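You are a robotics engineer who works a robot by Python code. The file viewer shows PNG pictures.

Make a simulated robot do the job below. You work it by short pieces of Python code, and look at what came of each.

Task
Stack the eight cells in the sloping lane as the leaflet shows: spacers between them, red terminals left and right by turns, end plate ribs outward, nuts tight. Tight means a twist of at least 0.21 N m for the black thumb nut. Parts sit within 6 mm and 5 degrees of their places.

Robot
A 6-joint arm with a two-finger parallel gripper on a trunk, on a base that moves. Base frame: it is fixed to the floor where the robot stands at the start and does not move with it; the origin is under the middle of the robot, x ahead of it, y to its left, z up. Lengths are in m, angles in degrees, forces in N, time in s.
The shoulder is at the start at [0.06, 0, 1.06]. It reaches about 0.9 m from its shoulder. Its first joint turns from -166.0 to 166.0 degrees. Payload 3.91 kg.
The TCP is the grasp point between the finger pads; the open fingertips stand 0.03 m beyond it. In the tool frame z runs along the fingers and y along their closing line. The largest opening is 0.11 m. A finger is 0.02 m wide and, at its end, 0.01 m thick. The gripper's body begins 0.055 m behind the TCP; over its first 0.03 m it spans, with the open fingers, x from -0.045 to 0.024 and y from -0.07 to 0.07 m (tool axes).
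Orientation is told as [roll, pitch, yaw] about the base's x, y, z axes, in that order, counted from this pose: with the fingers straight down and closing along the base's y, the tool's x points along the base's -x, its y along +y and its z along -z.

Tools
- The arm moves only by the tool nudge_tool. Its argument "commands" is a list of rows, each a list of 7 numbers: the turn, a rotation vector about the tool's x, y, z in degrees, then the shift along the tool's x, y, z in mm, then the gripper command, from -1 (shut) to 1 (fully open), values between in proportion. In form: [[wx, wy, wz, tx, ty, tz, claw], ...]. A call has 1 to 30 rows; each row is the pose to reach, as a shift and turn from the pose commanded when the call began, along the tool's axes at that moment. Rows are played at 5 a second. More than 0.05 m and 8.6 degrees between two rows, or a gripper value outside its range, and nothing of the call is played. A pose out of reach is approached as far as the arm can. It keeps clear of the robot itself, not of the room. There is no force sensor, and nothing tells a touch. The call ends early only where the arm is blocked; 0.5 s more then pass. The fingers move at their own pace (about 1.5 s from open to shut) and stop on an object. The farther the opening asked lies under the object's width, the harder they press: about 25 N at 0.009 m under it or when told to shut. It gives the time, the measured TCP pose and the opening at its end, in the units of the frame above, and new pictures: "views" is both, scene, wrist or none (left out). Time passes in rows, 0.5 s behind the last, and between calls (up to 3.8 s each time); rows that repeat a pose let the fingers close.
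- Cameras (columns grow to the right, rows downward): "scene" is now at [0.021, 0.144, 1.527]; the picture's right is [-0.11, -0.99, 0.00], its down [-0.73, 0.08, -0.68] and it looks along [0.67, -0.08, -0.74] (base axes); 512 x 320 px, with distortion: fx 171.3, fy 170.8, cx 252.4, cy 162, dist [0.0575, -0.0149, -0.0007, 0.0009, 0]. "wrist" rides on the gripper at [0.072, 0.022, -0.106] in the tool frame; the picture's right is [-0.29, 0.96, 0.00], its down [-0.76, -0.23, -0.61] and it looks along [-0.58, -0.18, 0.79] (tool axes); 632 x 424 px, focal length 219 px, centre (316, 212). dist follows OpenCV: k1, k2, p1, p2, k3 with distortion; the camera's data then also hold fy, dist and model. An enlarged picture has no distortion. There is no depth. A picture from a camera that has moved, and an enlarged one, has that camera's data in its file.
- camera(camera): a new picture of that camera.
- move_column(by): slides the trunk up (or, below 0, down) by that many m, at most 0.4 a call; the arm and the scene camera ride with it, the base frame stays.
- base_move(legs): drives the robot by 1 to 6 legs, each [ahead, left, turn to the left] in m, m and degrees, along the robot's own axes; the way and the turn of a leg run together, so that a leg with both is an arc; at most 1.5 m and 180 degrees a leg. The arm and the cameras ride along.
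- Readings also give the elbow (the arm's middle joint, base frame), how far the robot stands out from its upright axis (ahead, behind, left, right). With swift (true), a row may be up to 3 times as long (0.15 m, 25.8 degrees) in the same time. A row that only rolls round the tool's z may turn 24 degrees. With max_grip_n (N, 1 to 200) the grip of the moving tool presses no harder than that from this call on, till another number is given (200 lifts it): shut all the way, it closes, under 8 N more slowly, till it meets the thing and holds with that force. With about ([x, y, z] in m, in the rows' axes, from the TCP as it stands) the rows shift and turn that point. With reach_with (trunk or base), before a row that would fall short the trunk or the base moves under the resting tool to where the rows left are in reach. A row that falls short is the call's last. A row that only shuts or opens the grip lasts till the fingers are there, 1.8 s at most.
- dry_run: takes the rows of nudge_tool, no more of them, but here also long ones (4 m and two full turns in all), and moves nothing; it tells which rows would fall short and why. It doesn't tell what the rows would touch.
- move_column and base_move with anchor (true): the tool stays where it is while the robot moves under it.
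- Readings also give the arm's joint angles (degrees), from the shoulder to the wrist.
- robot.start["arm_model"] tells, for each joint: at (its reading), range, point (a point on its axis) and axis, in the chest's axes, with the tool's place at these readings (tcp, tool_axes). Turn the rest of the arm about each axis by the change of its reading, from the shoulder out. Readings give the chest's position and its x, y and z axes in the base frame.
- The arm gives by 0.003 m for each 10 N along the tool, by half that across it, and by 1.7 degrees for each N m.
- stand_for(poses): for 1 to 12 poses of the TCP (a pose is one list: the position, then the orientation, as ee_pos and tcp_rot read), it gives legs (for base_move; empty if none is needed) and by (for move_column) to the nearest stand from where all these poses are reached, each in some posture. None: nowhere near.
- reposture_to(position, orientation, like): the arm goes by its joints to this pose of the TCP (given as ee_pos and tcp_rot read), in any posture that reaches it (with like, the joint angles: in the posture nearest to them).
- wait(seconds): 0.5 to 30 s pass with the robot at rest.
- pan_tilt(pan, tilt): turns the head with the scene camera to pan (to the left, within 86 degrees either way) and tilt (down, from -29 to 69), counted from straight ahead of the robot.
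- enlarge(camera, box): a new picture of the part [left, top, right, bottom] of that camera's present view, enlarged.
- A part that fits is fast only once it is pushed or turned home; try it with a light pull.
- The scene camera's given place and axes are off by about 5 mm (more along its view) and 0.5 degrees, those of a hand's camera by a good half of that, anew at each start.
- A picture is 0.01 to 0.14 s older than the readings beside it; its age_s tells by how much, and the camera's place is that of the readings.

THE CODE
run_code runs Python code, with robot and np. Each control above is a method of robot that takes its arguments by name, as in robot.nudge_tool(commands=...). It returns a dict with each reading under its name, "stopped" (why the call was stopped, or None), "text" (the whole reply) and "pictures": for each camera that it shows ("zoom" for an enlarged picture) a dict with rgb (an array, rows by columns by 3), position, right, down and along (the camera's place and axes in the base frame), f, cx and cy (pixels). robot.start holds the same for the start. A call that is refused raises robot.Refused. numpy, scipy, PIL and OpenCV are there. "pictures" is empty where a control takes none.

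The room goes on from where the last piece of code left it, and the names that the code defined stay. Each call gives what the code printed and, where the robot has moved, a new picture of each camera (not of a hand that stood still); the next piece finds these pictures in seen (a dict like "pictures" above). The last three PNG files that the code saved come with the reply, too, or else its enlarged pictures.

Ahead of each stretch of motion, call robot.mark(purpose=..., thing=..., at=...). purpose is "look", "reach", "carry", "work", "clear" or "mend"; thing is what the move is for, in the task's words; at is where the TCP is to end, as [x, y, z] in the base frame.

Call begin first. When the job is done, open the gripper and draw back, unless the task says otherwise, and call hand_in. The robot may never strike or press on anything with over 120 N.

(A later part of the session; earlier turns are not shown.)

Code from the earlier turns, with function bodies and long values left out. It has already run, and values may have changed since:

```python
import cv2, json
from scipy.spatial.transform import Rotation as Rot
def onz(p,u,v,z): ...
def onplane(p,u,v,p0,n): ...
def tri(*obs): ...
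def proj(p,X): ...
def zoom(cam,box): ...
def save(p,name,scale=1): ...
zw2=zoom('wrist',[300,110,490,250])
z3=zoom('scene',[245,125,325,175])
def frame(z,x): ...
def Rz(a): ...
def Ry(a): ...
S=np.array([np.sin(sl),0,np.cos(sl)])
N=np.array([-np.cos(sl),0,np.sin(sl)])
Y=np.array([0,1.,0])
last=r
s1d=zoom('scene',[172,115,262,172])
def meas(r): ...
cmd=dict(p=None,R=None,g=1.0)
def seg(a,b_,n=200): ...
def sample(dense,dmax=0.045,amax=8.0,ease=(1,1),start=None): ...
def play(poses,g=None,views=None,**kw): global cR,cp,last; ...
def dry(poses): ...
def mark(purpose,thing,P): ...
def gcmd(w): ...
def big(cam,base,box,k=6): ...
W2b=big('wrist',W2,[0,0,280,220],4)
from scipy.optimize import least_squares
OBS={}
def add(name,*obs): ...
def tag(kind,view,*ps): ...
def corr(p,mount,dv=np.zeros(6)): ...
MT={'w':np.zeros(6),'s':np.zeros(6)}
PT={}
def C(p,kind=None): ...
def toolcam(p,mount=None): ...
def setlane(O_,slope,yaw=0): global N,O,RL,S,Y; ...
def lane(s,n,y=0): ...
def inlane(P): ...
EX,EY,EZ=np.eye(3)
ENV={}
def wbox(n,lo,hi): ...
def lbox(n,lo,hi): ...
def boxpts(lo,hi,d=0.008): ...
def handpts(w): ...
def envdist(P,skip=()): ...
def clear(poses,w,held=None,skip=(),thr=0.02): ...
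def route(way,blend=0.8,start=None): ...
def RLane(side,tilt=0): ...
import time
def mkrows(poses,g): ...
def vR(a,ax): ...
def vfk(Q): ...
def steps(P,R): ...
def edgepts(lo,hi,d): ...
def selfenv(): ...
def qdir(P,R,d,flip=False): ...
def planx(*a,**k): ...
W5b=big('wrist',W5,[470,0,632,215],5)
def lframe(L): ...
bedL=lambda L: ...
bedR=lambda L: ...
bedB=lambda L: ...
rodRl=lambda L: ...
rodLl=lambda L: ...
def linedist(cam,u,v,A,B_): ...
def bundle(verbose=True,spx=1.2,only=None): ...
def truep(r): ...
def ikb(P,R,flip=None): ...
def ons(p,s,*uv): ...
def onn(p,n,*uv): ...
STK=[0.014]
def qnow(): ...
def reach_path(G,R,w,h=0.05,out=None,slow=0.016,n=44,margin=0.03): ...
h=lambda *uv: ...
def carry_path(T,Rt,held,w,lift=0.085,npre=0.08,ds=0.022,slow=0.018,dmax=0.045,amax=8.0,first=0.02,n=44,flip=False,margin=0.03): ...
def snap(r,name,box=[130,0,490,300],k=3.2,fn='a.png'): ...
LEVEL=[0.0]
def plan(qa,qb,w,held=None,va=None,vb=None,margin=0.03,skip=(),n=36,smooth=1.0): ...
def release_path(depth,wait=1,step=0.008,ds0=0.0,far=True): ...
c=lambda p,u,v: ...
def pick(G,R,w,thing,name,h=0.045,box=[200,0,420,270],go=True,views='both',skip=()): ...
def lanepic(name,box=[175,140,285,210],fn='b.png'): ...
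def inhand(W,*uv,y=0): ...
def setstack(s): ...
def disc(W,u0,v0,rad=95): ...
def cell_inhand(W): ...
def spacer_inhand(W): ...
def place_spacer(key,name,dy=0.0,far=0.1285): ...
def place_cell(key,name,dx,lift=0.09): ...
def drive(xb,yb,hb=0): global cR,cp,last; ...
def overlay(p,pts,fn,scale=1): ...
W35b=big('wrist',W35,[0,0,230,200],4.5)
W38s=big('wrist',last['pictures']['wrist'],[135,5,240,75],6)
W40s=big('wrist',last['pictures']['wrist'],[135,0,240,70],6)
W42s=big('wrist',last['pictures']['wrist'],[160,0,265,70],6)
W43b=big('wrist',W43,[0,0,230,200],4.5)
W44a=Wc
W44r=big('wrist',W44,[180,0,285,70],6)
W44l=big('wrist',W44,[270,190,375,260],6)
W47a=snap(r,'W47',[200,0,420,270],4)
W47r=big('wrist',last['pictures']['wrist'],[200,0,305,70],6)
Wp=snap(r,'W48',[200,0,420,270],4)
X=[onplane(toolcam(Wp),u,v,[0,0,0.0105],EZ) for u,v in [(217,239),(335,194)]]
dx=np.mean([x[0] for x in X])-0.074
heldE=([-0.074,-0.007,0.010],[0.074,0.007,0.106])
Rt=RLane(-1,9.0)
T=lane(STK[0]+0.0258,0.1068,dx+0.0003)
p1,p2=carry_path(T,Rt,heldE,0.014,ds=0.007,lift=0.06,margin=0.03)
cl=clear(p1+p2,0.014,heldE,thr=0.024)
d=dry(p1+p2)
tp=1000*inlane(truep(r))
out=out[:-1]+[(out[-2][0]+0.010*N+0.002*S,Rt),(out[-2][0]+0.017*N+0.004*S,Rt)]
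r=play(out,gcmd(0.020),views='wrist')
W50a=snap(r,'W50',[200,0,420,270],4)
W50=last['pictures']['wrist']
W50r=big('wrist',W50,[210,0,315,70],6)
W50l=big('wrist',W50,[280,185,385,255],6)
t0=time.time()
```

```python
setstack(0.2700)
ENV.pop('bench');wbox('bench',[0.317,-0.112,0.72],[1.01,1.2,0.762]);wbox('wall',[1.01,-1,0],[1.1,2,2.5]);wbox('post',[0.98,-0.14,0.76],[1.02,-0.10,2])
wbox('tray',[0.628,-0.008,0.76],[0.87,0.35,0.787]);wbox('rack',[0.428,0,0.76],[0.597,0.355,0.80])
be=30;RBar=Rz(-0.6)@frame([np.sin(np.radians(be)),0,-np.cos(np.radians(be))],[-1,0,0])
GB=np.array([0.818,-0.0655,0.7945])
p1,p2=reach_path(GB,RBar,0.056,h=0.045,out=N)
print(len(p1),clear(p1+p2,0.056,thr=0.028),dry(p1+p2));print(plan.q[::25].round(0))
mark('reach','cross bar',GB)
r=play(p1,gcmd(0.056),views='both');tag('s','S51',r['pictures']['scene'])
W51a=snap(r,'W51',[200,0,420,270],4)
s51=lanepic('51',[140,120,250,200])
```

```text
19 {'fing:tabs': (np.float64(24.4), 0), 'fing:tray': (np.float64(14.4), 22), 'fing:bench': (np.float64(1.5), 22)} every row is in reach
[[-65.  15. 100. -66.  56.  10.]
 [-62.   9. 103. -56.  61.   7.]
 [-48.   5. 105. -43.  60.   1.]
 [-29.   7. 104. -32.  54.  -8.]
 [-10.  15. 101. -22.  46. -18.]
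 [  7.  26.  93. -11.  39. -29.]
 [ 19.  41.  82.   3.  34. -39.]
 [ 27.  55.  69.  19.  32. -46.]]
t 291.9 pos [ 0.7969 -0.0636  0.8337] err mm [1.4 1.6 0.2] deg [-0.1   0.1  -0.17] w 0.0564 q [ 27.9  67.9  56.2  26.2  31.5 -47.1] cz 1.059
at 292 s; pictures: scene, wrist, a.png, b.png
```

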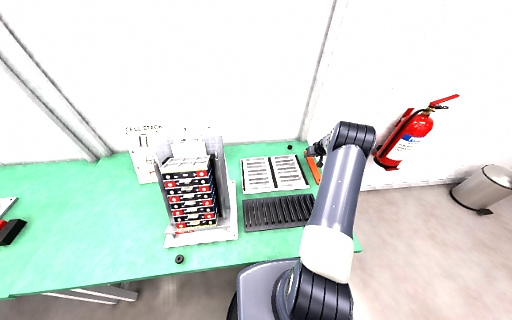

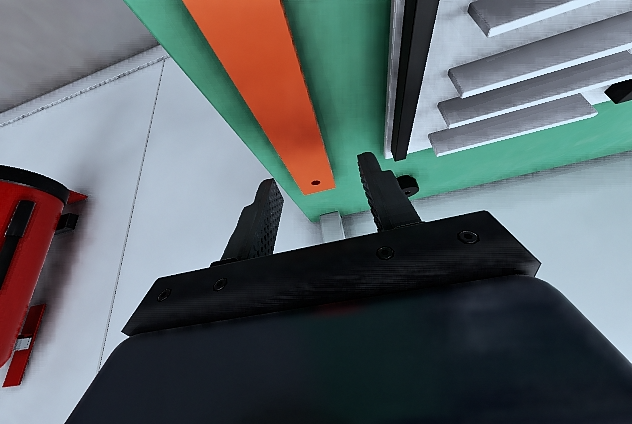

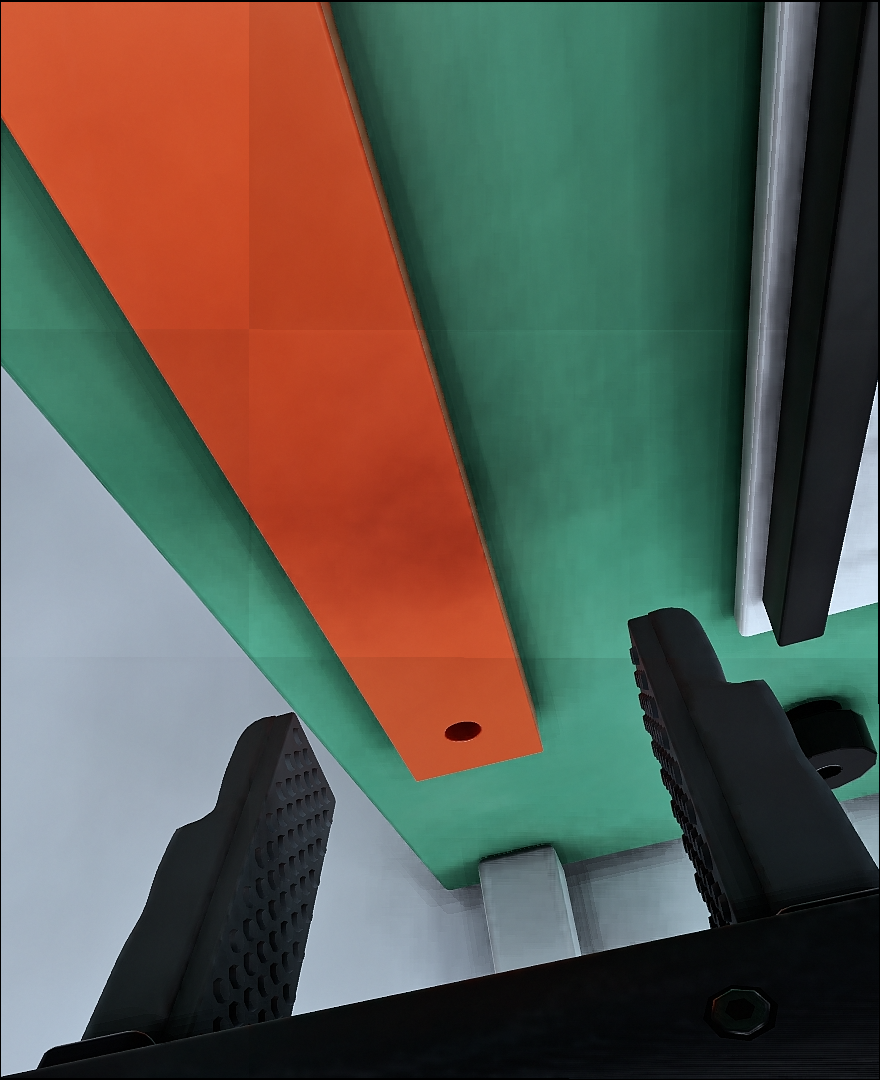

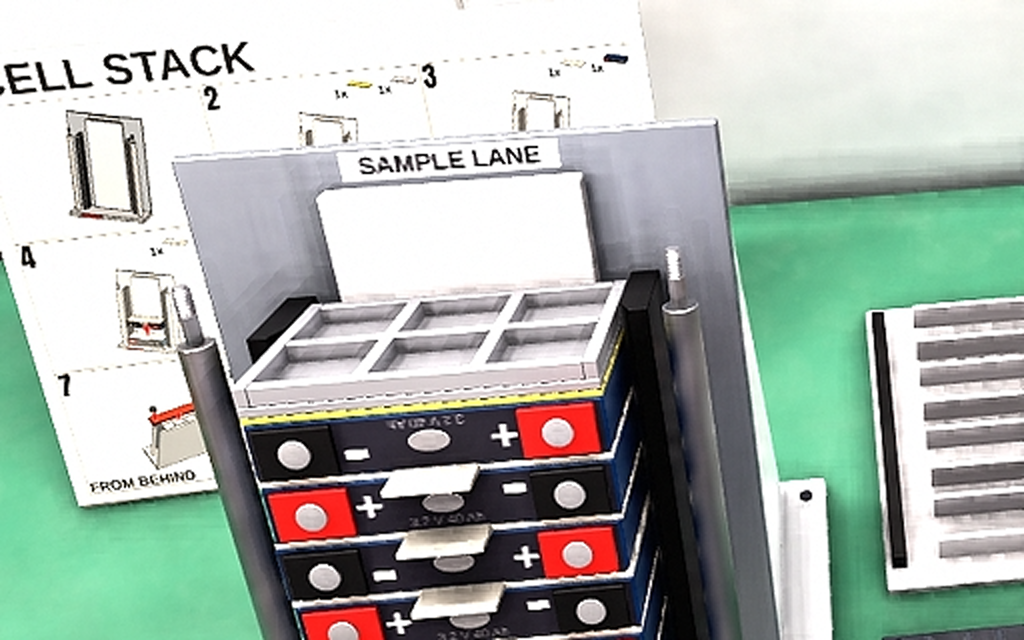

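```python
c=C(W51a)
print('corner',tri((c,542,752),(C(W35b),42,196),(C(W43b),324,65)),'hole',tri((c,463,731),(C(z3),472,98)))
for z in (0.774,0.776,0.778):
    print(z,[onz(c,u,v,z)[:2].round(4).tolist() for u,v in [(463,731),(445,735),(481,727),(417,781),(542,752),(1,120),(321,2)]])
print('bottom edge',onz(c,331,2,0.762))
print(truep(last),cmd['p'])
```

```text
corner (array([ 1.0353, -0.073 ,  0.7004]), array([0.0057, 0.0103, 0.0062])) hole (array([ 1.2681, -0.1421,  0.53  ]), array([0.0043, 0.0043]))
0.774 [[0.8694, -0.0761], [0.869, -0.0808], [0.8697, -0.0715], [0.8884, -0.0944], [0.8902, -0.0595], [0.7263, -0.089], [0.7279, -0.0531]]
0.776 [[0.8661, -0.0756], [0.8657, -0.0801], [0.8665, -0.071], [0.8848, -0.0935], [0.8865, -0.0592], [0.7255, -0.0882], [0.7271, -0.053]]
0.778 [[0.8628, -0.075], [0.8625, -0.0794], [0.8632, -0.0705], [0.8811, -0.0926], [0.8829, -0.059], [0.7247, -0.0874], [0.7263, -0.0528]]
bottom edge [ 0.733  -0.0531  0.762 ]
[[ 0.7969 -0.0636  0.8337]
 [ 0.7967 -0.0649  0.8325]
 [ 0.7973 -0.0644  0.8327]] [ 0.7955 -0.0653  0.8335]
at 292 s; pictures: none, as the robot has not moved
```

```python
print('nut',onz(c,828,770,0.781),'tray corner',onz(c,745,635,0.767),'bench corner',onz(c,447,889,0.762),'post',onz(c,481,860,0.762),onz(c,552,846,0.762))
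print(c['position'],c['along'],W51a['f'],W51a['cx'],W51a['cy'])
sb=zoom('scene',[270,130,355,195]);tag('s','S51',sb);save(sb,'b.png',2)
overlay(W51a,[[0.9695,-0.049,0.776],[0.949,-0.066,0.776],[0.937,0.019,0.781],[0.868,-0.008,0.767],[0.845,-0.066,0.776]],'a.png')
```

```text
nut [0.9311 0.0176 0.781 ] tray corner [ 0.8717 -0.0045  0.767 ] bench corner [ 1.0026 -0.1167  0.762 ] post [ 0.9816 -0.0973  0.762 ] [ 0.9843 -0.0704  0.762 ]
[ 0.6828 -0.0433  0.8877] [ 0.8996 -0.1797 -0.3979] 874.8 464.0 848.0
at 292 s; pictures: b.png, a.png
```

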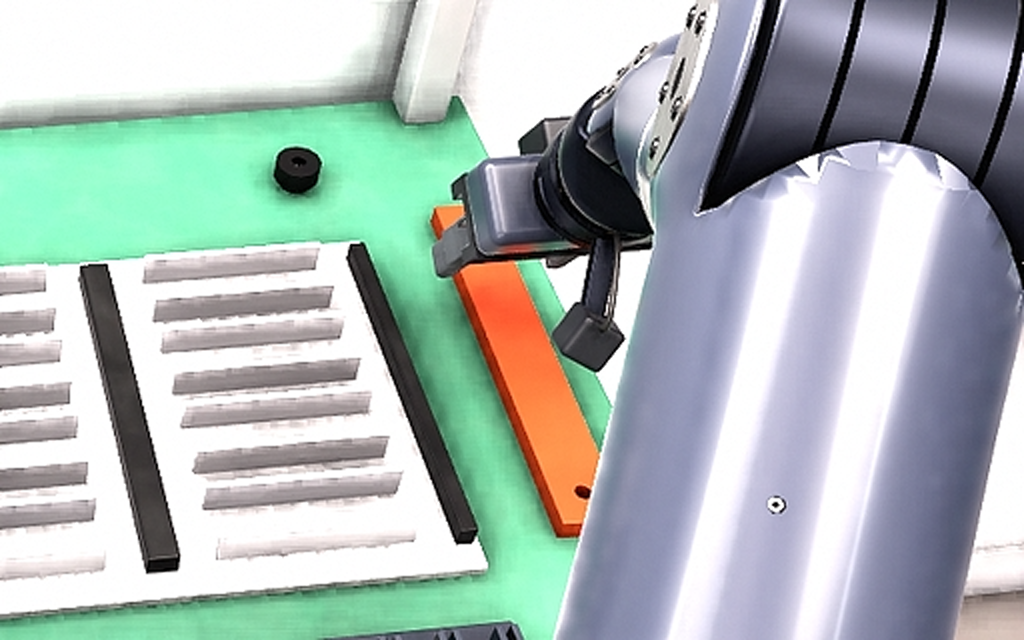

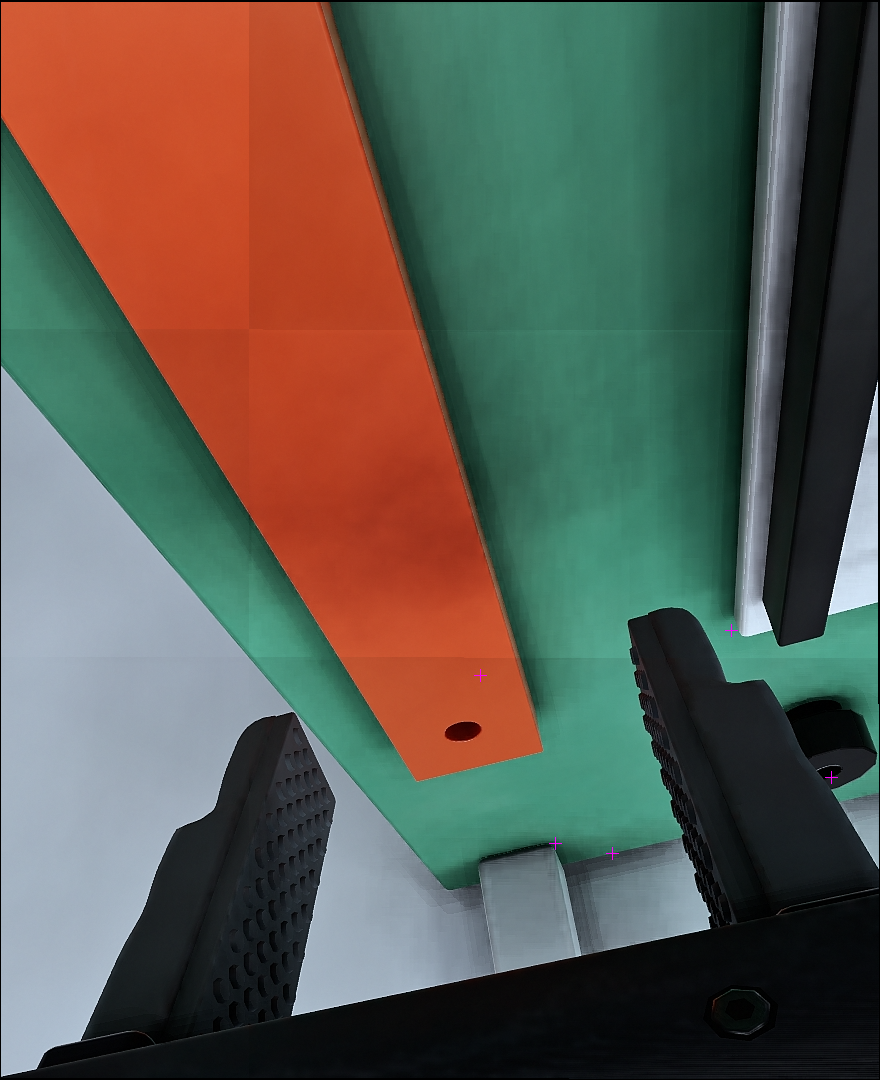

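```python
wbox('oldbar',[0.72,-0.084,0.762],[0.97,-0.048,0.776])
f,body=handpts(0.056)
print('least gap to the old bar place, mm',min(envdist(p+np.vstack([f,body])@R.T)['oldbar'] for p,R in p1)*1000);ENV.pop('oldbar')
cs=C(sb)
print('near hole',onz(cs,*h((583,492))[0],0.776),'near corner',onz(cs,*h((560,524))[0],0.776),'far corner',onz(cs,*h((434,208))[0],0.776),'nut',onz(cs,*h((298,160))[0],0.781))
print('far corner tri',tri((cs,*h((434,208))[0]),(c,542,752)),'nut tri',tri((cs,*h((298,160))[0]),(c,828,770),(C(W43b),797,478),(C(W35b),533,565)))
```

```text
least gap to the old bar place, mm 28.079084566052675
near hole [ 0.6594 -0.0677  0.776 ] near corner [ 0.6401 -0.0473  0.776 ] far corner [ 0.8874 -0.0575  0.776 ] nut [0.9369 0.0193 0.781 ]
far corner tri (array([ 0.8902, -0.0593,  0.7736]), array([0.0004, 0.0004])) nut tri (array([0.9387, 0.0186, 0.7786]), array([0.0006, 0.001 , 0.0004, 0.0005]))
at 292 s; pictures: none, as the robot has not moved
```

```python
RBar=Rz(-2.2)@frame([np.sin(np.radians(be)),0,-np.cos(np.radians(be))],[-1,0,0])
GB=np.array([0.7375,-0.0717,0.7952])
wbox('bar',[0.64,-0.089,0.762],[0.89,-0.054,0.775])
path=sample(route([('L',GB+[0.004,0,0.028],RBar,0.35),('L',GB,RBar)]),dmax=0.018)
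print(len(path),clear(path,0.056,thr=0.015),dry(path))
mark('reach','cross bar',GB)
r=play(path+[path[-1]],[gcmd(0.056)]*len(path)+[-1],views='wrist')
W52a=snap(r,'W52',[180,0,400,270],4)
```

```text
6 {'fing:bar': (np.float64(9.4), 5), 'fing:bench': (np.float64(2.2), 5)} every row is in reach
t 294.2 pos [ 0.7394 -0.0703  0.7966] err mm [1.9 1.4 1.4] deg [ 0.1  0.2 -0. ] w 0.0353 q [ 31.1  66.4  68.3  37.8  23.1 -61.1] cz 1.059
at 294 s; pictures: scene, wrist, a.png
```

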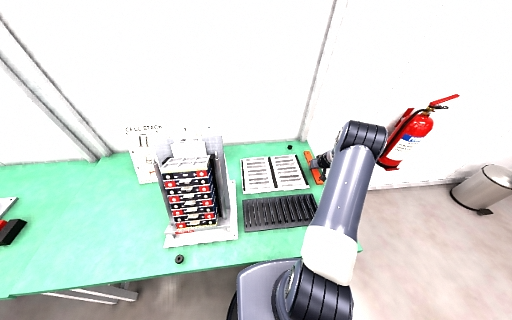

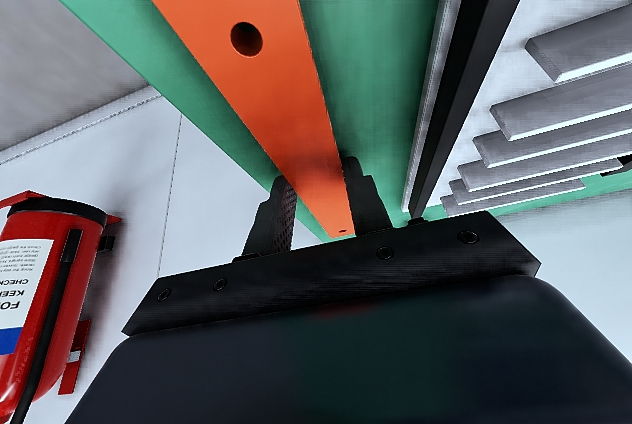

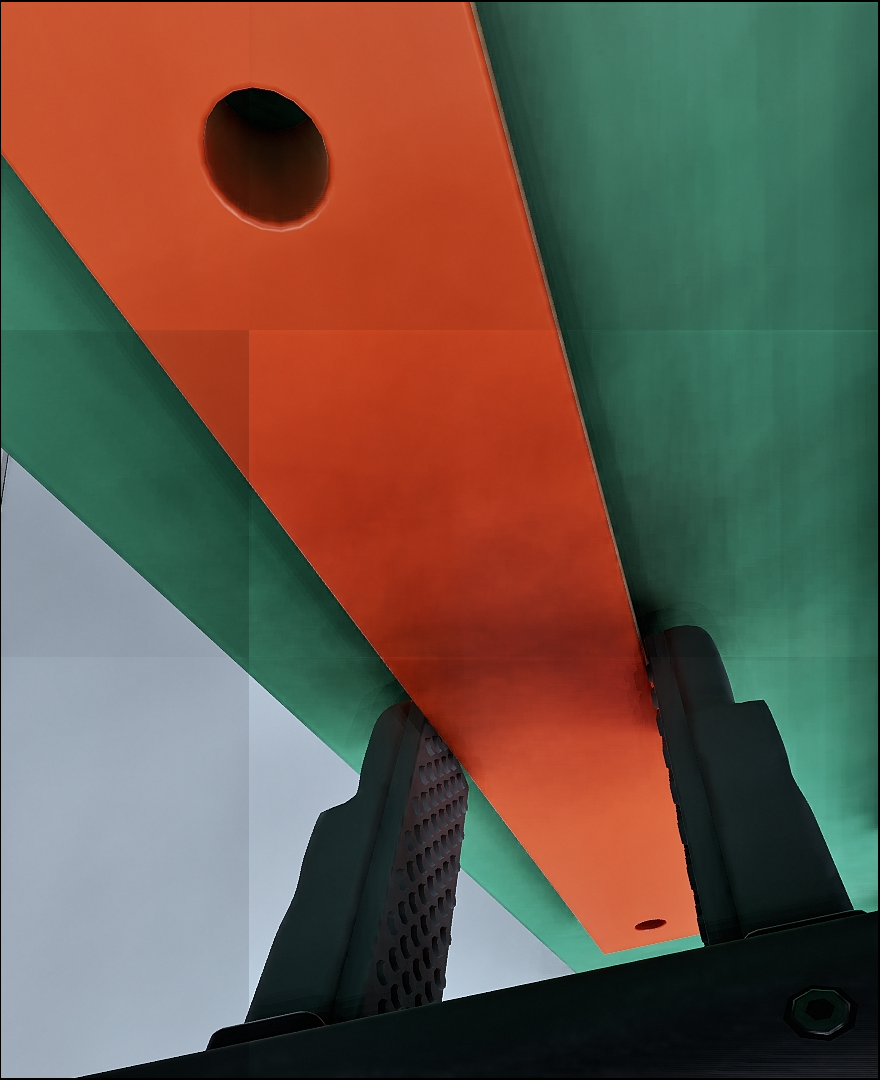

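```python
def orange(im):
    im=im.astype(int);return ((im[...,0]>im[...,1]*1.45+10)&(im[...,0]>95)).astype(np.uint8)
def barobs(W):
    m=orange(W['rgb']);cs,hi=cv2.findContours(m,cv2.RETR_CCOMP,cv2.CHAIN_APPROX_NONE)
    holes=[c[:,0].astype(float) for c,hh in zip(cs,hi[0]) if hh[3]>=0 and len(c)>25]
    near=min([c for c in holes if len(c)>150],key=lambda c:np.linalg.norm(c.mean(0)-[266,157]))
    far=[c for c in holes if np.linalg.norm(c.mean(0)-[650,924])<30]
    left=[(np.nonzero(m[v,:640])[0].min()-0.5,v) for v in list(range(190,660,40))+list(range(820,930,25))]
    right=[(np.nonzero(m[v,:665])[0].max()+0.5,v) for v in range(20,600,60)]
    return near,(far[0].mean(0) if far else None),np.array(left),np.array(right)
def barframe(x):
    R=Ry(be)@np.diag([1.,-1,-1])@Rot.from_rotvec(x[3:6]).as_matrix();return x[:3],R
def fitbar(W,x0=None,farpix=None,hs=0.1048):
    near,far,left,right=barobs(W);tc=toolcam(W)
    if farpix is not None: far=np.array(farpix)
    print('near',near.mean(0),'far',far)
    def res(x):
        o,R=barframe(x);out=[]
        loc=lambda u,v,w=0:R.T@(onplane(tc,u,v,o+R[:,2]*w,R[:,2])-o)
        out+=[(np.linalg.norm(loc(u,v)[:2]-[hs,0])-x[6])/0.0001*0.3 for u,v in near[::10]]
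        out+=list((proj(tc,o-hs*R[:,0])[0]-far)/0.7)
        out+=[(abs(loc(u,v)[1])-x[7])/0.0002 for u,v in left]
        out+=[(abs(loc(u,v,-0.012)[1])-x[7])/0.0003 for u,v in right]
        out+=[(x[7]-0.018)/0.0002,x[3]/0.005,x[5]/0.006,(o[1])/0.0005]
        return np.array(out)
    s=least_squares(res,x0 if x0 is not None else [-0.01,0,0.03,0,0,0,0.0045,0.018],x_scale=0.001,loss='soft_l1');x=s.x;o,R=barframe(x)
    sd=np.sqrt(np.diag(np.linalg.inv(s.jac.T@s.jac)))
    print('o',o*1000,'rot',np.degrees(x[3:6]),'hole d',2000*x[6],'w',2000*x[7],'sd',sd[:3]*1000,np.degrees(sd[3:6]),'rms',np.sqrt((s.fun**2).mean()))
    print('holes',1000*(o+hs*R[:,0]),1000*(o-hs*R[:,0]));return x
xb0=fitbar(W52a)
o,R=barframe(xb0);p_,R_=meas(last);print('world centre',p_+R_@o,'axis',R_@R[:,0],'normal',R_@R[:,2])
tc=toolcam(W52a)
for t in (0.010,0.012,0.014): print(t,1000*R.T@(onplane(tc,272,131,o-t*R[:,2],R[:,2])-o))
```

```text
near [266.8816 156.2211] far [650.4915 923.678 ]
o [-11.8882   0.2346  33.2615] rot [0.2981 0.4261 0.1666] hole d 9.107830863381958 w 35.8036411487293 sd [0.124  0.1301 0.6688] [0.3666 0.204  0.0859] rms 0.3191008709944465
holes [ 79.2577  -0.0721 -18.4625] [-103.034     0.5413   84.9856]
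world centre [ 0.7662 -0.0712  0.7736] axis [-0.9993  0.0363 -0.0039] normal [-0.0037  0.0069  1.    ]
0.01 [101.8659   1.0073 -10.    ]
0.012 [100.984   1.482 -12.   ]
0.014 [100.1022   1.9568 -14.    ]
at 294 s; pictures: none, as the robot has not moved
```

```python
ENV.pop('bar',None)
_edgepts,_boxpts=edgepts,boxpts
def edgepts(lo,hi,d): return lo if isinstance(hi,str) else _edgepts(lo,hi,d)
def boxpts(lo,hi,d=0.008): return lo if isinstance(hi,str) else _boxpts(lo,hi,d)
def handpts(w):
    f=[]
    for sg in (1,-1):
        for t,z0,z1 in ((0.010,0.002,0.03),(0.015,-0.055,0.002)):
            a=sorted([sg*w/2,sg*(w/2+t)]);f.append(_boxpts([-0.01,a[0],z0],[0.01,a[1],z1],0.005))
    body=[_boxpts([-0.045,-0.064,-0.11],[0.026,0.064,-0.055]),_boxpts([0.055,0.002,-0.145],[0.11,0.05,-0.095]),_boxpts([-0.042,-0.042,-0.25],[0.042,0.042,-0.11],0.015)]
    return np.vstack(f),np.vstack(body)
def barpts(x,d):
    o,R=barframe(x);return (o+_edgepts([-0.125,-0.018,-0.012],[0.125,0.018,0],d)@R.T,'pts')
SR,SL=PT['rodR'].copy(),PT['rodL'].copy()
def barpose(x,stop,dn=0,dy=0,rot=(0,0,0)):
    o,Rb=barframe(x);mid=(SR+SL)/2;mid=mid+S*(stop-inlane(mid)[0])+dn*N+dy*Y
    u=SR-SL;u-=S*(u@S);u/=np.linalg.norm(u);Rw=Rot.from_rotvec(np.radians(RL@np.array(rot,float))).as_matrix()@np.stack([u,np.cross(S,u),S],1)
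    Rt=Rw@Rb.T;return mid-Rt@o,Rt
for st in (0.345,0.315,0.284):
    P,Rt=barpose(xb0,st);print(st,1000*inlane(P),ikb(P,Rt));f,body=handpts(0.046)
    print({k:round(v*1000,1) for k,v in envdist(P+body@Rt.T).items() if v<0.04},{k:round(v*1000,1) for k,v in envdist(P+f@Rt.T).items() if v<0.02})
Ph,Rh=barpose(xb0,0.3150);Pa,_=barpose(xb0,0.350)
p0,R0_=cmd['p'],cmd['R'];up=p0+[0,0,0.04]
mid=planx(ikb(up,R0_),ikb(Pa,Rh),0.036,barpts(xb0,0.02),qdir(up,R0_,EZ),qdir(Pa,Rh,-S),n=48,margin=0.035)
s0=(p0+[0,0,0.015],R0_)
p1=[(p0+[0,0,0.005],R0_),s0]+sample(seg(s0,(up,R0_),20)+mid,dmax=0.04,amax=7,start=s0)
p2=sample(seg((Pa,Rh),(Ph,Rh)),dmax=0.013,ease=(0,1),start=(Pa,Rh))
print(len(p1),len(p2),clear(p1+p2,0.036,barpts(xb0,0.004),thr=0.025),dry(p1+p2));print(plan.q[::25].round(0))
```

```text
0.345 [368.0596  50.3187 -26.6679] [-20.4023  41.6468  46.1254  36.8172 100.9894 -58.301 ]
{} {}
0.315 [338.0596  50.3187 -26.6679] [-20.857   40.0781  53.3805  36.3659  96.1515 -61.3587]
{'back': np.float64(37.7)} {'bed': np.float64(16.7)}
0.284 [307.0596  50.3187 -26.6679] [-21.3472  39.0591  59.9496  36.2284  91.3888 -64.2567]
{'back': np.float64(6.8), 'bed': np.float64(27.2)} {'bed': np.float64(12.3), 'stack': np.float64(5.9), 'termR': np.float64(17.8)}
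23 4 {'fing:bench': (np.float64(3.9), 0), 'held:bench': (np.float64(-1.0), 0), 'fing:bed': (np.float64(20.7), 26), 'held:rodL': (np.float64(10.8), 26), 'held:rodR': (np.float64(11.1), 26)} every row is in reach
[[ 31.  61.  70.  34.  26. -57.]
 [ 28.  54.  71.  29.  37. -53.]
 [ 23.  47.  69.  28.  52. -53.]
 [ 17.  43.  65.  30.  68. -54.]
 [ 10.  42.  57.  32.  81. -55.]
 [  2.  43.  48.  35.  91. -55.]
 [ -7.  44.  41.  37.  99. -54.]
 [-16.  44.  38.  38. 104. -55.]]
at 294 s; pictures: scene, wrist
```

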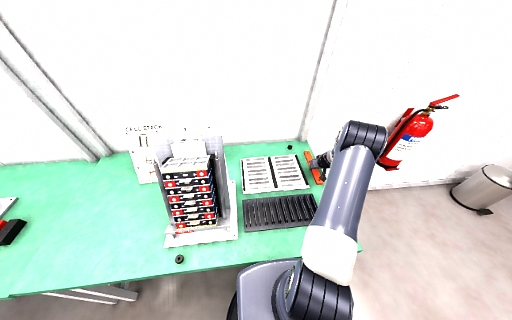

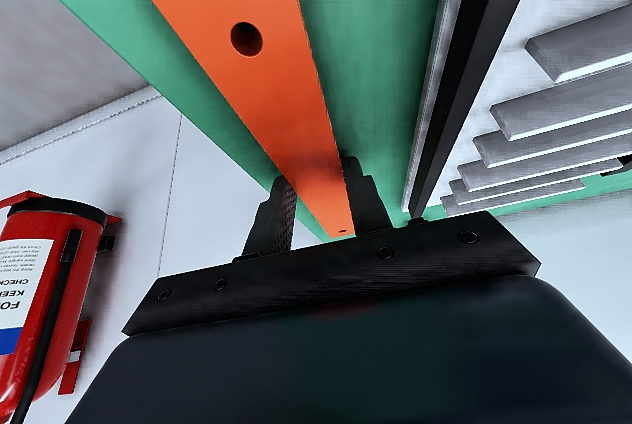

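```python
Ph,Rh=barpose(xb0,0.3170)
p2=sample(seg((Pa,Rh),(Ph,Rh)),dmax=0.013,ease=(0,1),start=(Pa,Rh))
mark('carry','cross bar',barpose(xb0,0.284)[0])
r=play(p1+p2,-1,views='both');print(1000*inlane(truep(r)),1000*inlane(cmd['p']));tag('s','S53',r['pictures']['scene'])
W53a=snap(r,'W53',[180,0,400,270],4);W53=r['pictures']['wrist']
s53=lanepic('53',[145,125,230,178])
```

```text
t 300.7 pos [0.6134 0.5066 1.1461] err mm [0.8 0.5 0.2] deg [ 0.07  0.15 -0.28] w 0.0353 q [-20.7  40.1  53.   36.3  96.7 -61.6] cz 1.06
[[340.556   49.7133 -26.1938]
 [340.7402  50.7327 -26.9435]
 [341.1154  50.0295 -23.9008]] [340.0596  50.3187 -26.6679]
at 301 s; pictures: scene, wrist, a.png, b.png
```

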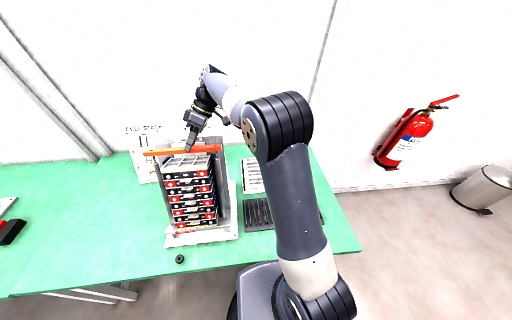

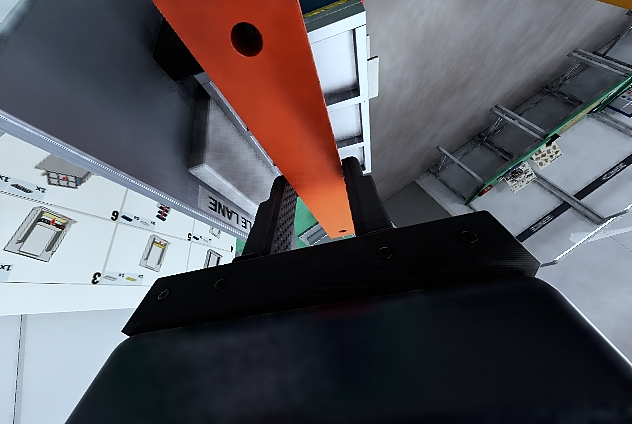

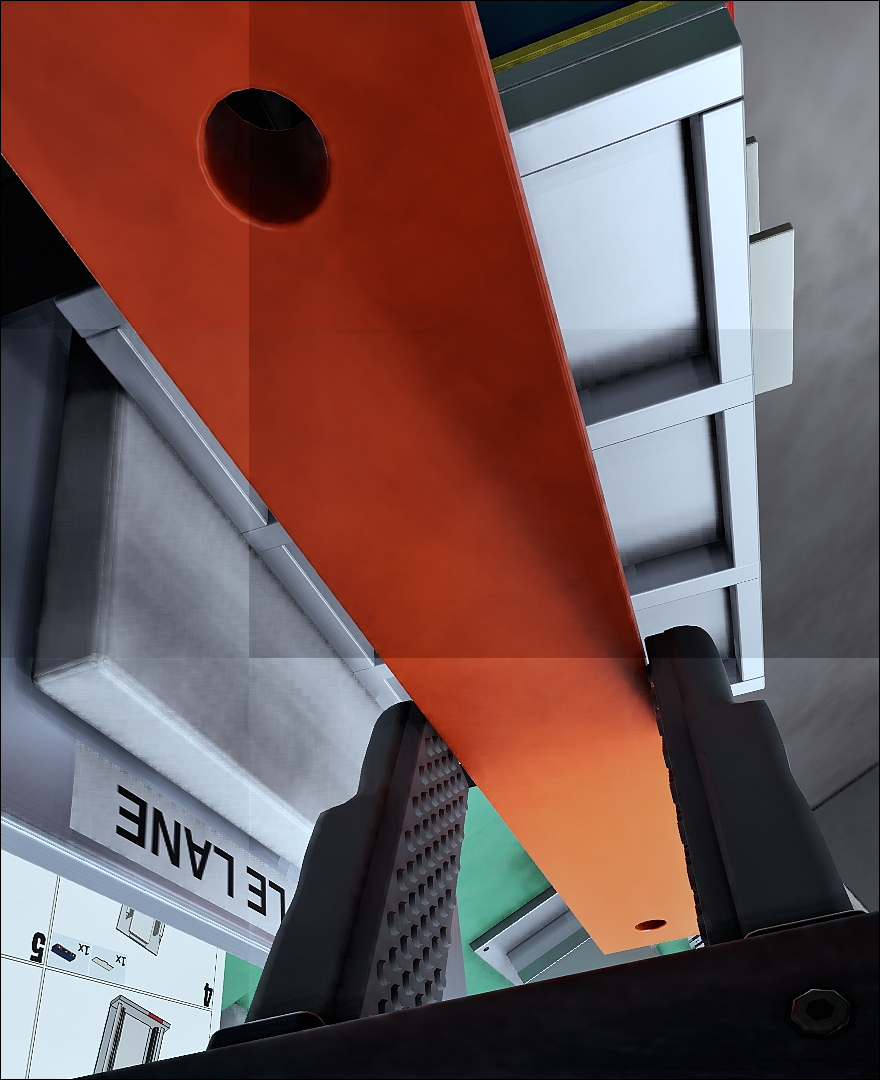

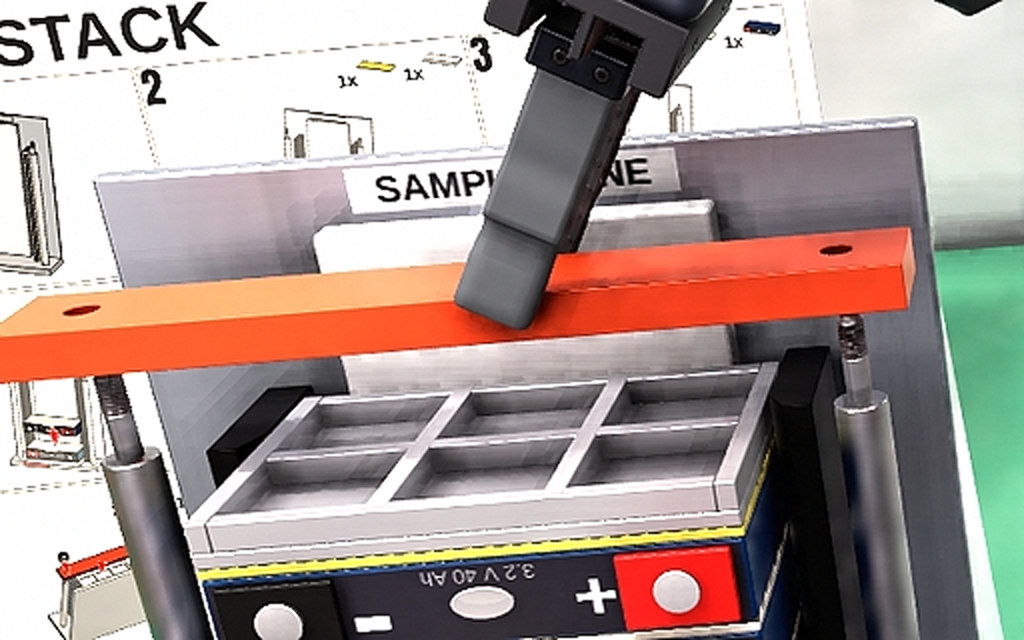

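```python
for p_ in (W44a,): tag('w','W44',p_)
tag('w','W47',W47a);tag('w','W50',W50a)
add('labTR',(W53a,70,828),(W50a,145,408),(W47a,110,421),(W44a,65,438),(W2b,766,662),(s53,*h((674,148))[0]),(s51,*h((557,139))[0]))
add('labTL',(W50a,294,724),(W47a,264,737),(W44a,230,745),(W2b,1084,260),(s53,*h((343,171))[0]),(s51,*h((336,153))[0]))
add('EtFR',(W53a,742,46),(W50a,389,192),(s53,*h((737,478))[0]),(s51,*h((598,361))[0]))
add('EtBR',(W53a,56,300),(W50a,357,207),(s53,*h((779,362))[0]),(s51,*h((629,280))[0]))
add('EtFL',(W53a,764,688),(s53,*h((188,527))[0]),(s51,*h((232,387))[0]))
add('bedTRc',(W53a,104,657),(W50a,189,352),(W47a,153,365),(W44a,103,382),(W2b,647,634))
add('rodR',(s53,*h((850,317))[0]),(s51,*h((672,249))[0]));add('rodL',(s51,*h((181,287))[0]))
OBS['shR']=[o for o in OBS['shR'] if o[0] is not W5b];add('shR',(s53,*h((861,402))[0]),(s51,*h((681,306))[0]));add('shL',(s53,*h((133,458))[0]),(s51,*h((196,345))[0]))
xb1=fitbar(W53a,xb0,farpix=(650.5,924.7)) if False else xb0
tc=toolcam(W53a);o,Rb=barframe(xb0);pn=proj(tc,o+0.1048*Rb[:,0])[0];print(pn)
add('holeR',(W53a,pn[0]-0.5,pn[1]+0.5),(s53,*h((836,249))[0]));add('holeL',(W53a,650.5,924.7),(s53,*h((82,311))[0]))
OBS['gRtopFo']=[o for o in OBS['gRtopFo'] if o[0] is not W5b]
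bundle(only=['rod','sh','lab','Et','bedTRc','hole'])
print('R',1000*(inlane(PT['holeR'])-inlane(PT['rodR'])),'L',1000*(inlane(PT['holeL'])-inlane(PT['rodL'])))
cw=C(W53a);M=np.stack([cw['right'],cw['down'],cw['along']],1)@np.stack([tc['right'],tc['down'],tc['along']],1).T;pt=cw['position']-M@tc['position']
print('tool',1000*inlane(pt),'R',1000*(inlane(pt+M@(o+0.1048*Rb[:,0]))-inlane(PT['rodR'])),'L',1000*(inlane(pt+M@(o-0.1048*Rb[:,0]))-inlane(PT['rodL'])),np.degrees(Rot.from_matrix(cmd['R'].T@M).as_rotvec()))
```

```text
[266.1916 158.4698]
wrist [-1.8 -0.4  2.1] [ 0.02  0.14 -0.22] +- [0.2 0.4 0.5] [0.06 0.05 0.06] finger [56.4296  9.9544 30.276 ]
scene [ 2.2 -6.9  7.2] [0.2  0.08 0.23]
{'Ox': (0.5196, 0.0005), 'Oy': (0.5334, 0.0003), 'Oz': (0.8152, 0.0007), 'slope': (24.0966, 0.093), 'yaw': (-0.3062, 0.1202), 'bhw': (0.0593, 0.0002), 'blen': (0.3191, 0.001), 'ry': (0.1048, 0.0002), 'rn': (0.0504, 0.0005), 'rlen': (0.2987, 0.0008), 'rr': (0.0079, 0.0001), 'gin': (0.0755, 0.0006), 'gn': (0.05, 0.001), 'glen': (0.2668, 0.0009), 'shn': (0.0932, 0.0008), 'shw': (0.1243, 0.0008), 'bn': (-0.0118, 0.0007)}
{'bedBL': [0.3, 0.5, 1.0], 'bedBR': [0.5, 0.4, 0.2], 'bedTL': [-0.1, -0.7, 1.1], 'bedTR': [0.5, -0.3, -1.5], 'rodR': [-0.0, 0.2, 0.2], 'rodL': [-0.3, -0.2, -0.0], 'shelfFL': [0.2, -0.6, -0.7], 'shelfFR': [-0.8, -0.6, -0.6], 'gRtopBi': [-0.1, 0.3, 0.1], 'gLtopBi': [0.1, 0.3, -0.1]} [-0.0, -0.3, -1.2, -0.2, 0.1, 0.2, 0.3, 0.1, 0.2, 0.0, -0.0, 0.0, 0.3, 0.0, 0.1, 0.2, -0.1, -0.1, -0.0, -0.0, -0.1, -0.5, 0.1, -0.1, 0.1, 0.2]
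rodR [0.595  0.4284 1.1086] [ 298.9   50.5 -104.6] [0.4 0.3 0.4] [1.1, 2.1, 0.7, 1.2, 0.8, 1.8, 1.0, 0.8, 0.5, 0.8, 1.0, 1.5, 0.5]
rodL [0.5958 0.6376 1.1084] [298.6  50.7 104.6] [0.6 0.5 0.5] [0.4, 1.0, 1.5, 0.4, 0.8, 0.5, 0.4]
shelfFL [0.4354 0.6575 0.8525] [ -0.6  92.7 123.7] [0.7 0.9 0.9] [0.6, 0.7, 0.6, 0.7]
shelfFR [0.4331 0.409  0.8527] [  -0.8   93.7 -124.9] [0.7 0.7 0.9] [2.8, 0.2, 0.7, 2.3]
labL [0.4341 0.6186 0.8523] [-1.2 93.6 84.7] [0.6 0.4 0.7] [0.2, 2.2, 1.2, 0.6, 1.2, 1.0]
labR [0.4335 0.5492 0.8522] [-1.4 93.7 15.4] [0.5 0.4 0.6] [0.4, 0.3, 1.5, 0.7, 2.1, 1.1]
shR [0.5829 0.4285 1.0842] [ 271.6   51.5 -104.6] [0.9 0.3 0.4] [0.3, 0.9, 0.9, 0.0, 0.5]
shL [0.5839 0.6371 1.0843] [271.6  51.6 104. ] [1.  0.8 0.7] [0.3, 0.7, 0.7, 0.8]
labTR [0.6671 0.4828 1.1174] [336.2 -11.5 -49.8] [0.4 0.3 0.4] [1.3, 0.3, 0.5, 0.7, 1.6, 0.2, 0.5]
labTL [0.6678 0.5828 1.1174] [336.3 -11.7  50.2] [0.5 0.4 0.5] [0.5, 1.3, 1.0, 0.3, 0.5, 0.5]
EtFR [0.5409 0.4595 1.0997] [268.6  96.4 -73.8] [0.5 0.3 0.4] [0.5, 0.6, 1.7, 0.8]
EtBR [0.6279 0.4586 1.0596] [267.5   0.6 -74.2] [0.4 0.3 0.5] [0.1, 0.1, 0.8, 0.8]
EtFL [0.5418 0.6062 1.0997] [268.7  96.3  72.9] [0.5 0.7 0.7] [0.1, 0.9, 1.2]
bedTRc [0.6496 0.4738 1.1051] [317.8  -0.6 -58.9] [0.4 0.3 0.4] [1.2, 1.1, 0.9, 1.1, 4.3]
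holeR [0.6038 0.4292 1.1259] [ 318.3   49.5 -103.8] [0.4 0.5 0.9] [0.1, 1.3]
holeL [0.6032 0.6393 1.1251] [316.7  50.7 106.4] [0.6 0.9 0.7] [0.2, 0.4]
{'S0': ([-0.0, 0.2, 0.3], [0.06, -0.0, 0.02]), 'S1': ([0.2, 0.0, -0.1], [-0.01, -0.0, -0.0]), 'S51': ([-0.0, -0.1, -0.1], [-0.02, 0.01, -0.0]), 'S53': ([-0.2, -0.2, 0.0], [-0.02, 0.01, -0.02]), 'W0': ([0.0, 0.0, 0.1], [-0.0, -0.02, 0.02]), 'W1': ([0.2, 0.3, 0.2], [0.06, -0.03, 0.0]), 'W10': ([-0.5, 1.4, 0.1], [0.0, 0.0, 0.06]), 'W11': ([0.0, -0.9, 0.2], [-0.02, -0.0, 0.0]), 'W2': ([-0.2, 0.7, 0.7], [-0.08, 0.01, 0.02]), 'W3': ([-0.2, 1.2, -0.2], [0.02, 0.03, 0.01]), 'W35': ([-0.0, -0.2, -0.0], [-0.01, 0.0, -0.01]), 'W38': ([0.4, -0.5, -0.3], [0.01, 0.02, -0.02]), 'W4': ([0.1, -0.7, -0.4], [-0.02, -0.02, 0.01]), 'W40': ([0.1, -0.5, 0.4], [0.0, -0.02, -0.02]), 'W42': ([0.0, 0.1, 0.5], [-0.01, -0.03, 0.01]), 'W43': ([0.0, 0.2, 0.0], [0.01, -0.0, 0.0]), 'W44': ([-0.0, 0.7, -0.6], [0.02, 0.02, 0.02]), 'W47': ([-0.4, 0.1, 0.2], [-0.01, -0.0, 0.01]), 'W5': ([0.1, -0.2, 0.4], [0.03, -0.06, -0.0]), 'W50': ([0.4, -0.3, -0.3], [-0.01, 0.03, -0.07]), 'W53': ([-0.0, -0.8, -1.2], [-0.03, -0.01, 0.02])}
R [19.4157 -0.9714  0.8601] L [18.1877  0.0634  1.7629]
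tool [339.7834  49.5652 -25.0909] R [18.0915 -1.2529  1.4413] L [17.7792  0.1167  1.7767] [-0.0722  0.1874 -0.3257]
at 301 s; pictures: none, as the robot has not moved
```

```python
SR,SL=PT['rodR'].copy(),PT['rodL'].copy()
def barmove(ds=0,dn=0,dy=0,rs=0,rn=0,base=None):
    p,R=base or (cmd['p'],cmd['R']);c=p+R@o;Q=Rot.from_rotvec(np.radians(rs*S+rn*N)).as_matrix()
    return c+ds*S+dn*N+dy*Y-Q@R@o,Q@R
t1=barmove(-0.0025,0.0005,-0.0014,-0.33);t2=barmove(-0.005,0.0005,-0.0014,-0.33)
r=play([t1,t2],-1,views='both');print(1000*inlane(truep(r)),1000*inlane(cmd['p']));tag('s','S54',r['pictures']['scene'])
W54a=snap(r,'W54',[180,0,400,270],4)
s54=lanepic('54',[145,125,230,178])
def track(A,B_,u,v,half=14,search=45,pred=None):
    a=cv2.cvtColor(A['rgb'],cv2.COLOR_RGB2GRAY).astype(np.float32);c=cv2.cvtColor(B_['rgb'],cv2.COLOR_RGB2GRAY).astype(np.float32)
    t=cv2.getRectSubPix(a,(2*half+1,2*half+1),(float(u),float(v)));pu,pv=pred if pred is not None else (u,v);pu,pv=round(pu),round(pv)
    w=cv2.getRectSubPix(c,(2*(half+search)+1,)*2,(float(pu),float(pv)));m=cv2.matchTemplate(w,t,cv2.TM_CCOEFF_NORMED);_,sc,_,(i,j)=cv2.minMaxLoc(m)
    f=lambda a,b,c:0.5*(a-c)/(a-2*b+c) if a-2*b+c<0 else 0
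    di=f(*m[j,i-1:i+2]) if 0<i<m.shape[1]-1 else 0;dj=f(*m[j-1:j+2,i]) if 0<j<m.shape[0]-1 else 0
    return pu+i+di-search,pv+j+dj-search,sc
def pnp(W,feats,sig=1.0):
    """tool pose (bench frame) from known lane points in a wrist picture"""
    tc=toolcam(W);Mt=np.stack([tc['right'],tc['down'],tc['along']],1);c0=corr(W,MT['w'])
    def res(x):
        c=corr(W,MT['w'],x);return np.r_[np.concatenate([(proj(c,X)[0]-uv)/sig for X,uv in feats]),x[:3]/0.001,x[3:]/0.0015]
    s=least_squares(res,np.zeros(6),x_scale=0.001,loss='soft_l1',f_scale=2);c=corr(W,MT['w'],s.x)
    M=np.stack([c['right'],c['down'],c['along']],1)@Mt.T;print('pnp res',np.abs(s.fun[:-6]).max().round(1),'dv',(s.x[:3]*1000).round(1),np.degrees(s.x[3:]).round(2));return c['position']-M@tc['position'],M
F53={'labTR':(70,828),'EtFR':(742,46),'EtBR':(56,300),'EtFL':(764,688),'bedTRc':(104,657)}
def barcheck(W):
    feats=[]
    for k,(u,v) in F53.items():
        pr=proj(corr(W,MT['w']),PT[k])[0];uu,vv,sc=track(W53a,W,u,v,12,20,pr);print(k,round(uu,1),round(vv,1),round(sc,2),end='; ')
        if sc>0.75: feats.append((PT[k],np.array([uu,vv])))
    pt,M=pnp(W,feats)
    print('holes px',np.round(track(W53a,W,266,158,85,15),2),np.round(track(W53a,W,650.5,924.7,20,12),2))
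    print('R',1000*(inlane(pt+M@(o+0.105*Rb[:,0]))-inlane(SR)),'L',1000*(inlane(pt+M@(o-0.105*Rb[:,0]))-inlane(SL)))
barcheck(W54a)
```

```text
t 301.4 pos [0.6097 0.5058 1.142 ] err mm [-0.2  1.   0.4] deg [ 0.03  0.12 -0.07] w 0.0353 q [-20.7  39.4  54.8  36.2  95.5 -61.8] cz 1.06
[[335.1819  51.01   -27.1418]
 [335.5561  51.6896 -28.1848]
 [333.574   50.6721 -27.246 ]] [334.9107  50.6284 -28.1508]
labTR 71.0 871.2 0.93; EtFR 740.7 85.2 0.98; EtBR 54.8 342.2 0.99; EtFL 768.1 697.6 0.75; bedTRc 103.7 701.9 0.95; pnp res 1.3 dv [0.5 0.7 0.5] [-0.   -0.04  0.04]
holes px [266.25 157.93   0.99] [650.28 924.85   0.97]
R [12.5412  0.4714 -0.0993] L [12.6023 -0.1227  0.6423]
at 301 s; pictures: scene, wrist, a.png, b.png
```

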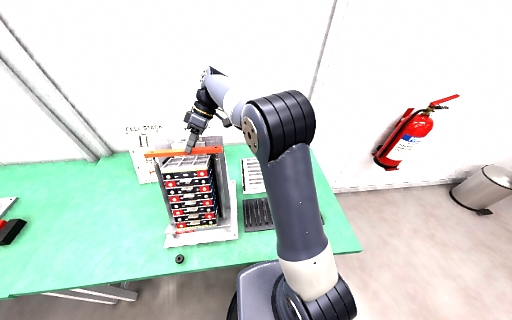

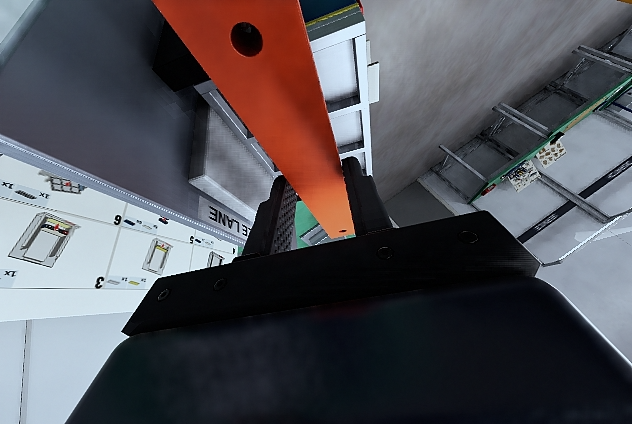

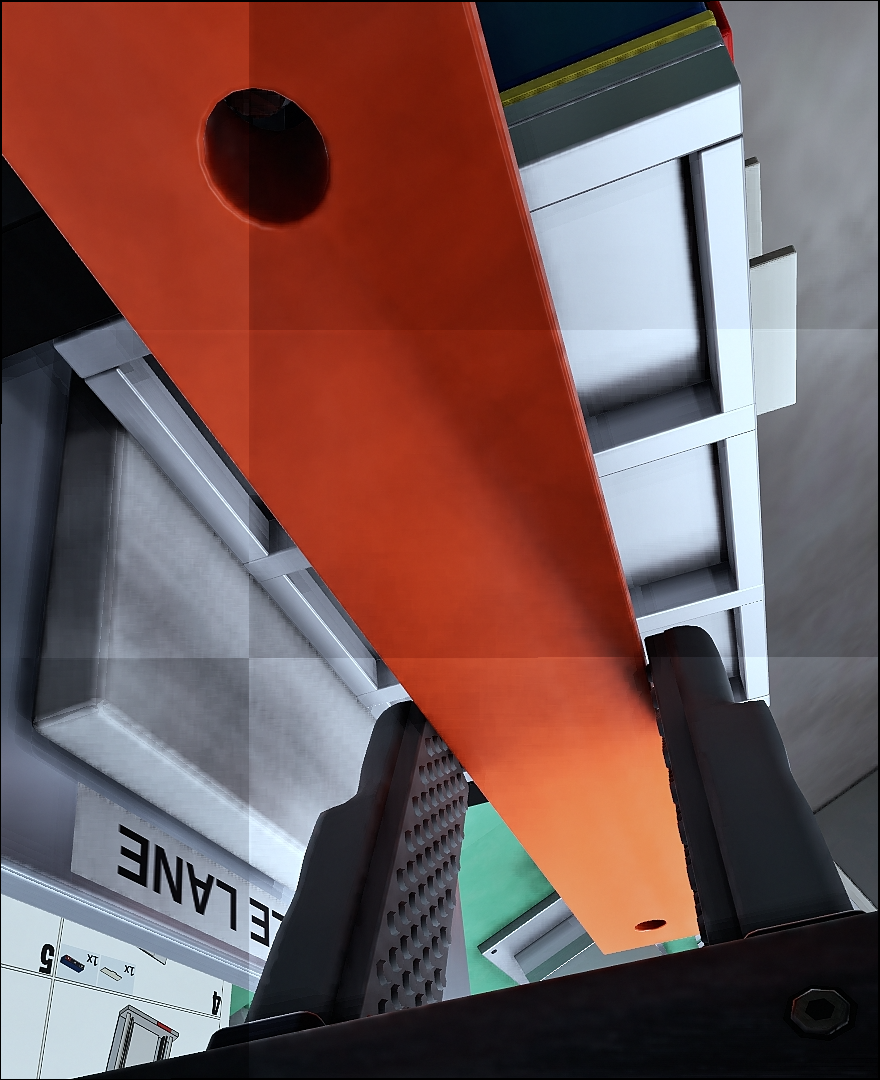

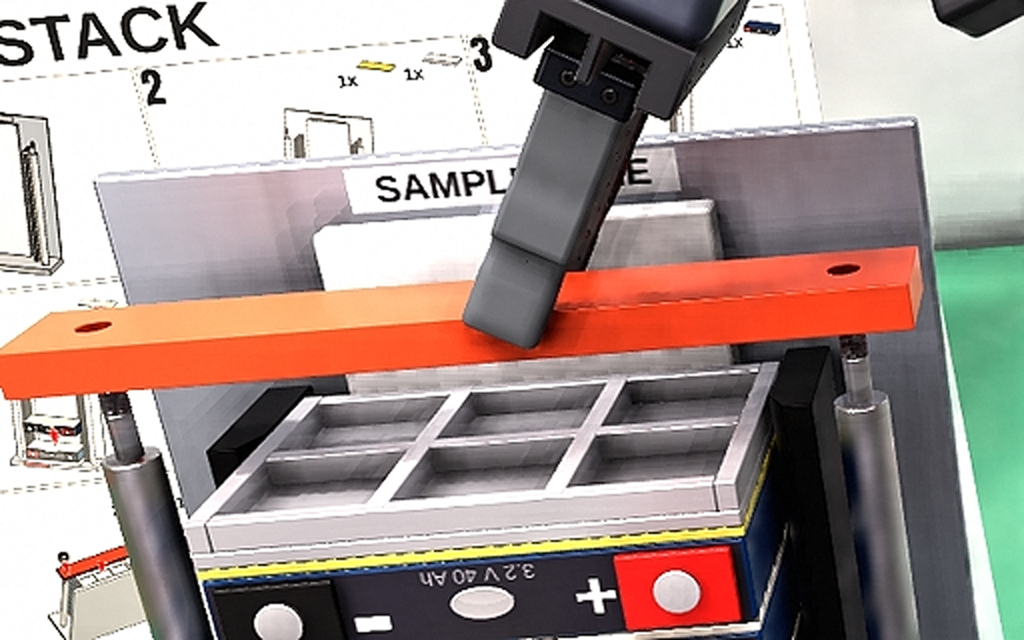

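```python
rows=[barmove(-d,-0.00015,-0.00025,0.06) for d in (0.001,0.0025,0.004,0.0055,0.007)]
r=play(rows,-1,views='both');print(1000*inlane(truep(r)),1000*inlane(cmd['p']));tag('s','S55',r['pictures']['scene'])
W55a=snap(r,'W55',[180,0,400,270],4)
s55=lanepic('55',[145,125,230,178])
F53.pop('EtFL');barcheck(W55a)
```

```text
t 302.7 pos [0.6082 0.5039 1.1336] err mm [ 0.9 -0.6 -1.5] deg [-0.28  0.34 -0.01] w 0.0353 q [-20.8  39.5  55.8  36.1  94.9 -62.3] cz 1.06
[[326.8904  48.9744 -29.0175]
 [328.6771  50.4984 -28.202 ]
 [326.9486  50.6654 -27.4904]] [327.9107  50.4504 -28.4006]
labTR 70.2 917.3 0.91; EtFR 757.2 115.1 0.97; EtBR 53.2 373.9 0.99; bedTRc 104.0 744.3 0.94; pnp res 1.1 dv [0.9 1.2 0.3] [ 0.02 -0.04  0.04]
holes px [265.93 164.72   0.96] [650.54 921.09   0.97]
R [ 6.1331 -0.1698 -0.0148] L [ 5.2737 -0.4781  0.7242]
at 303 s; pictures: scene, wrist, a.png, b.png
```

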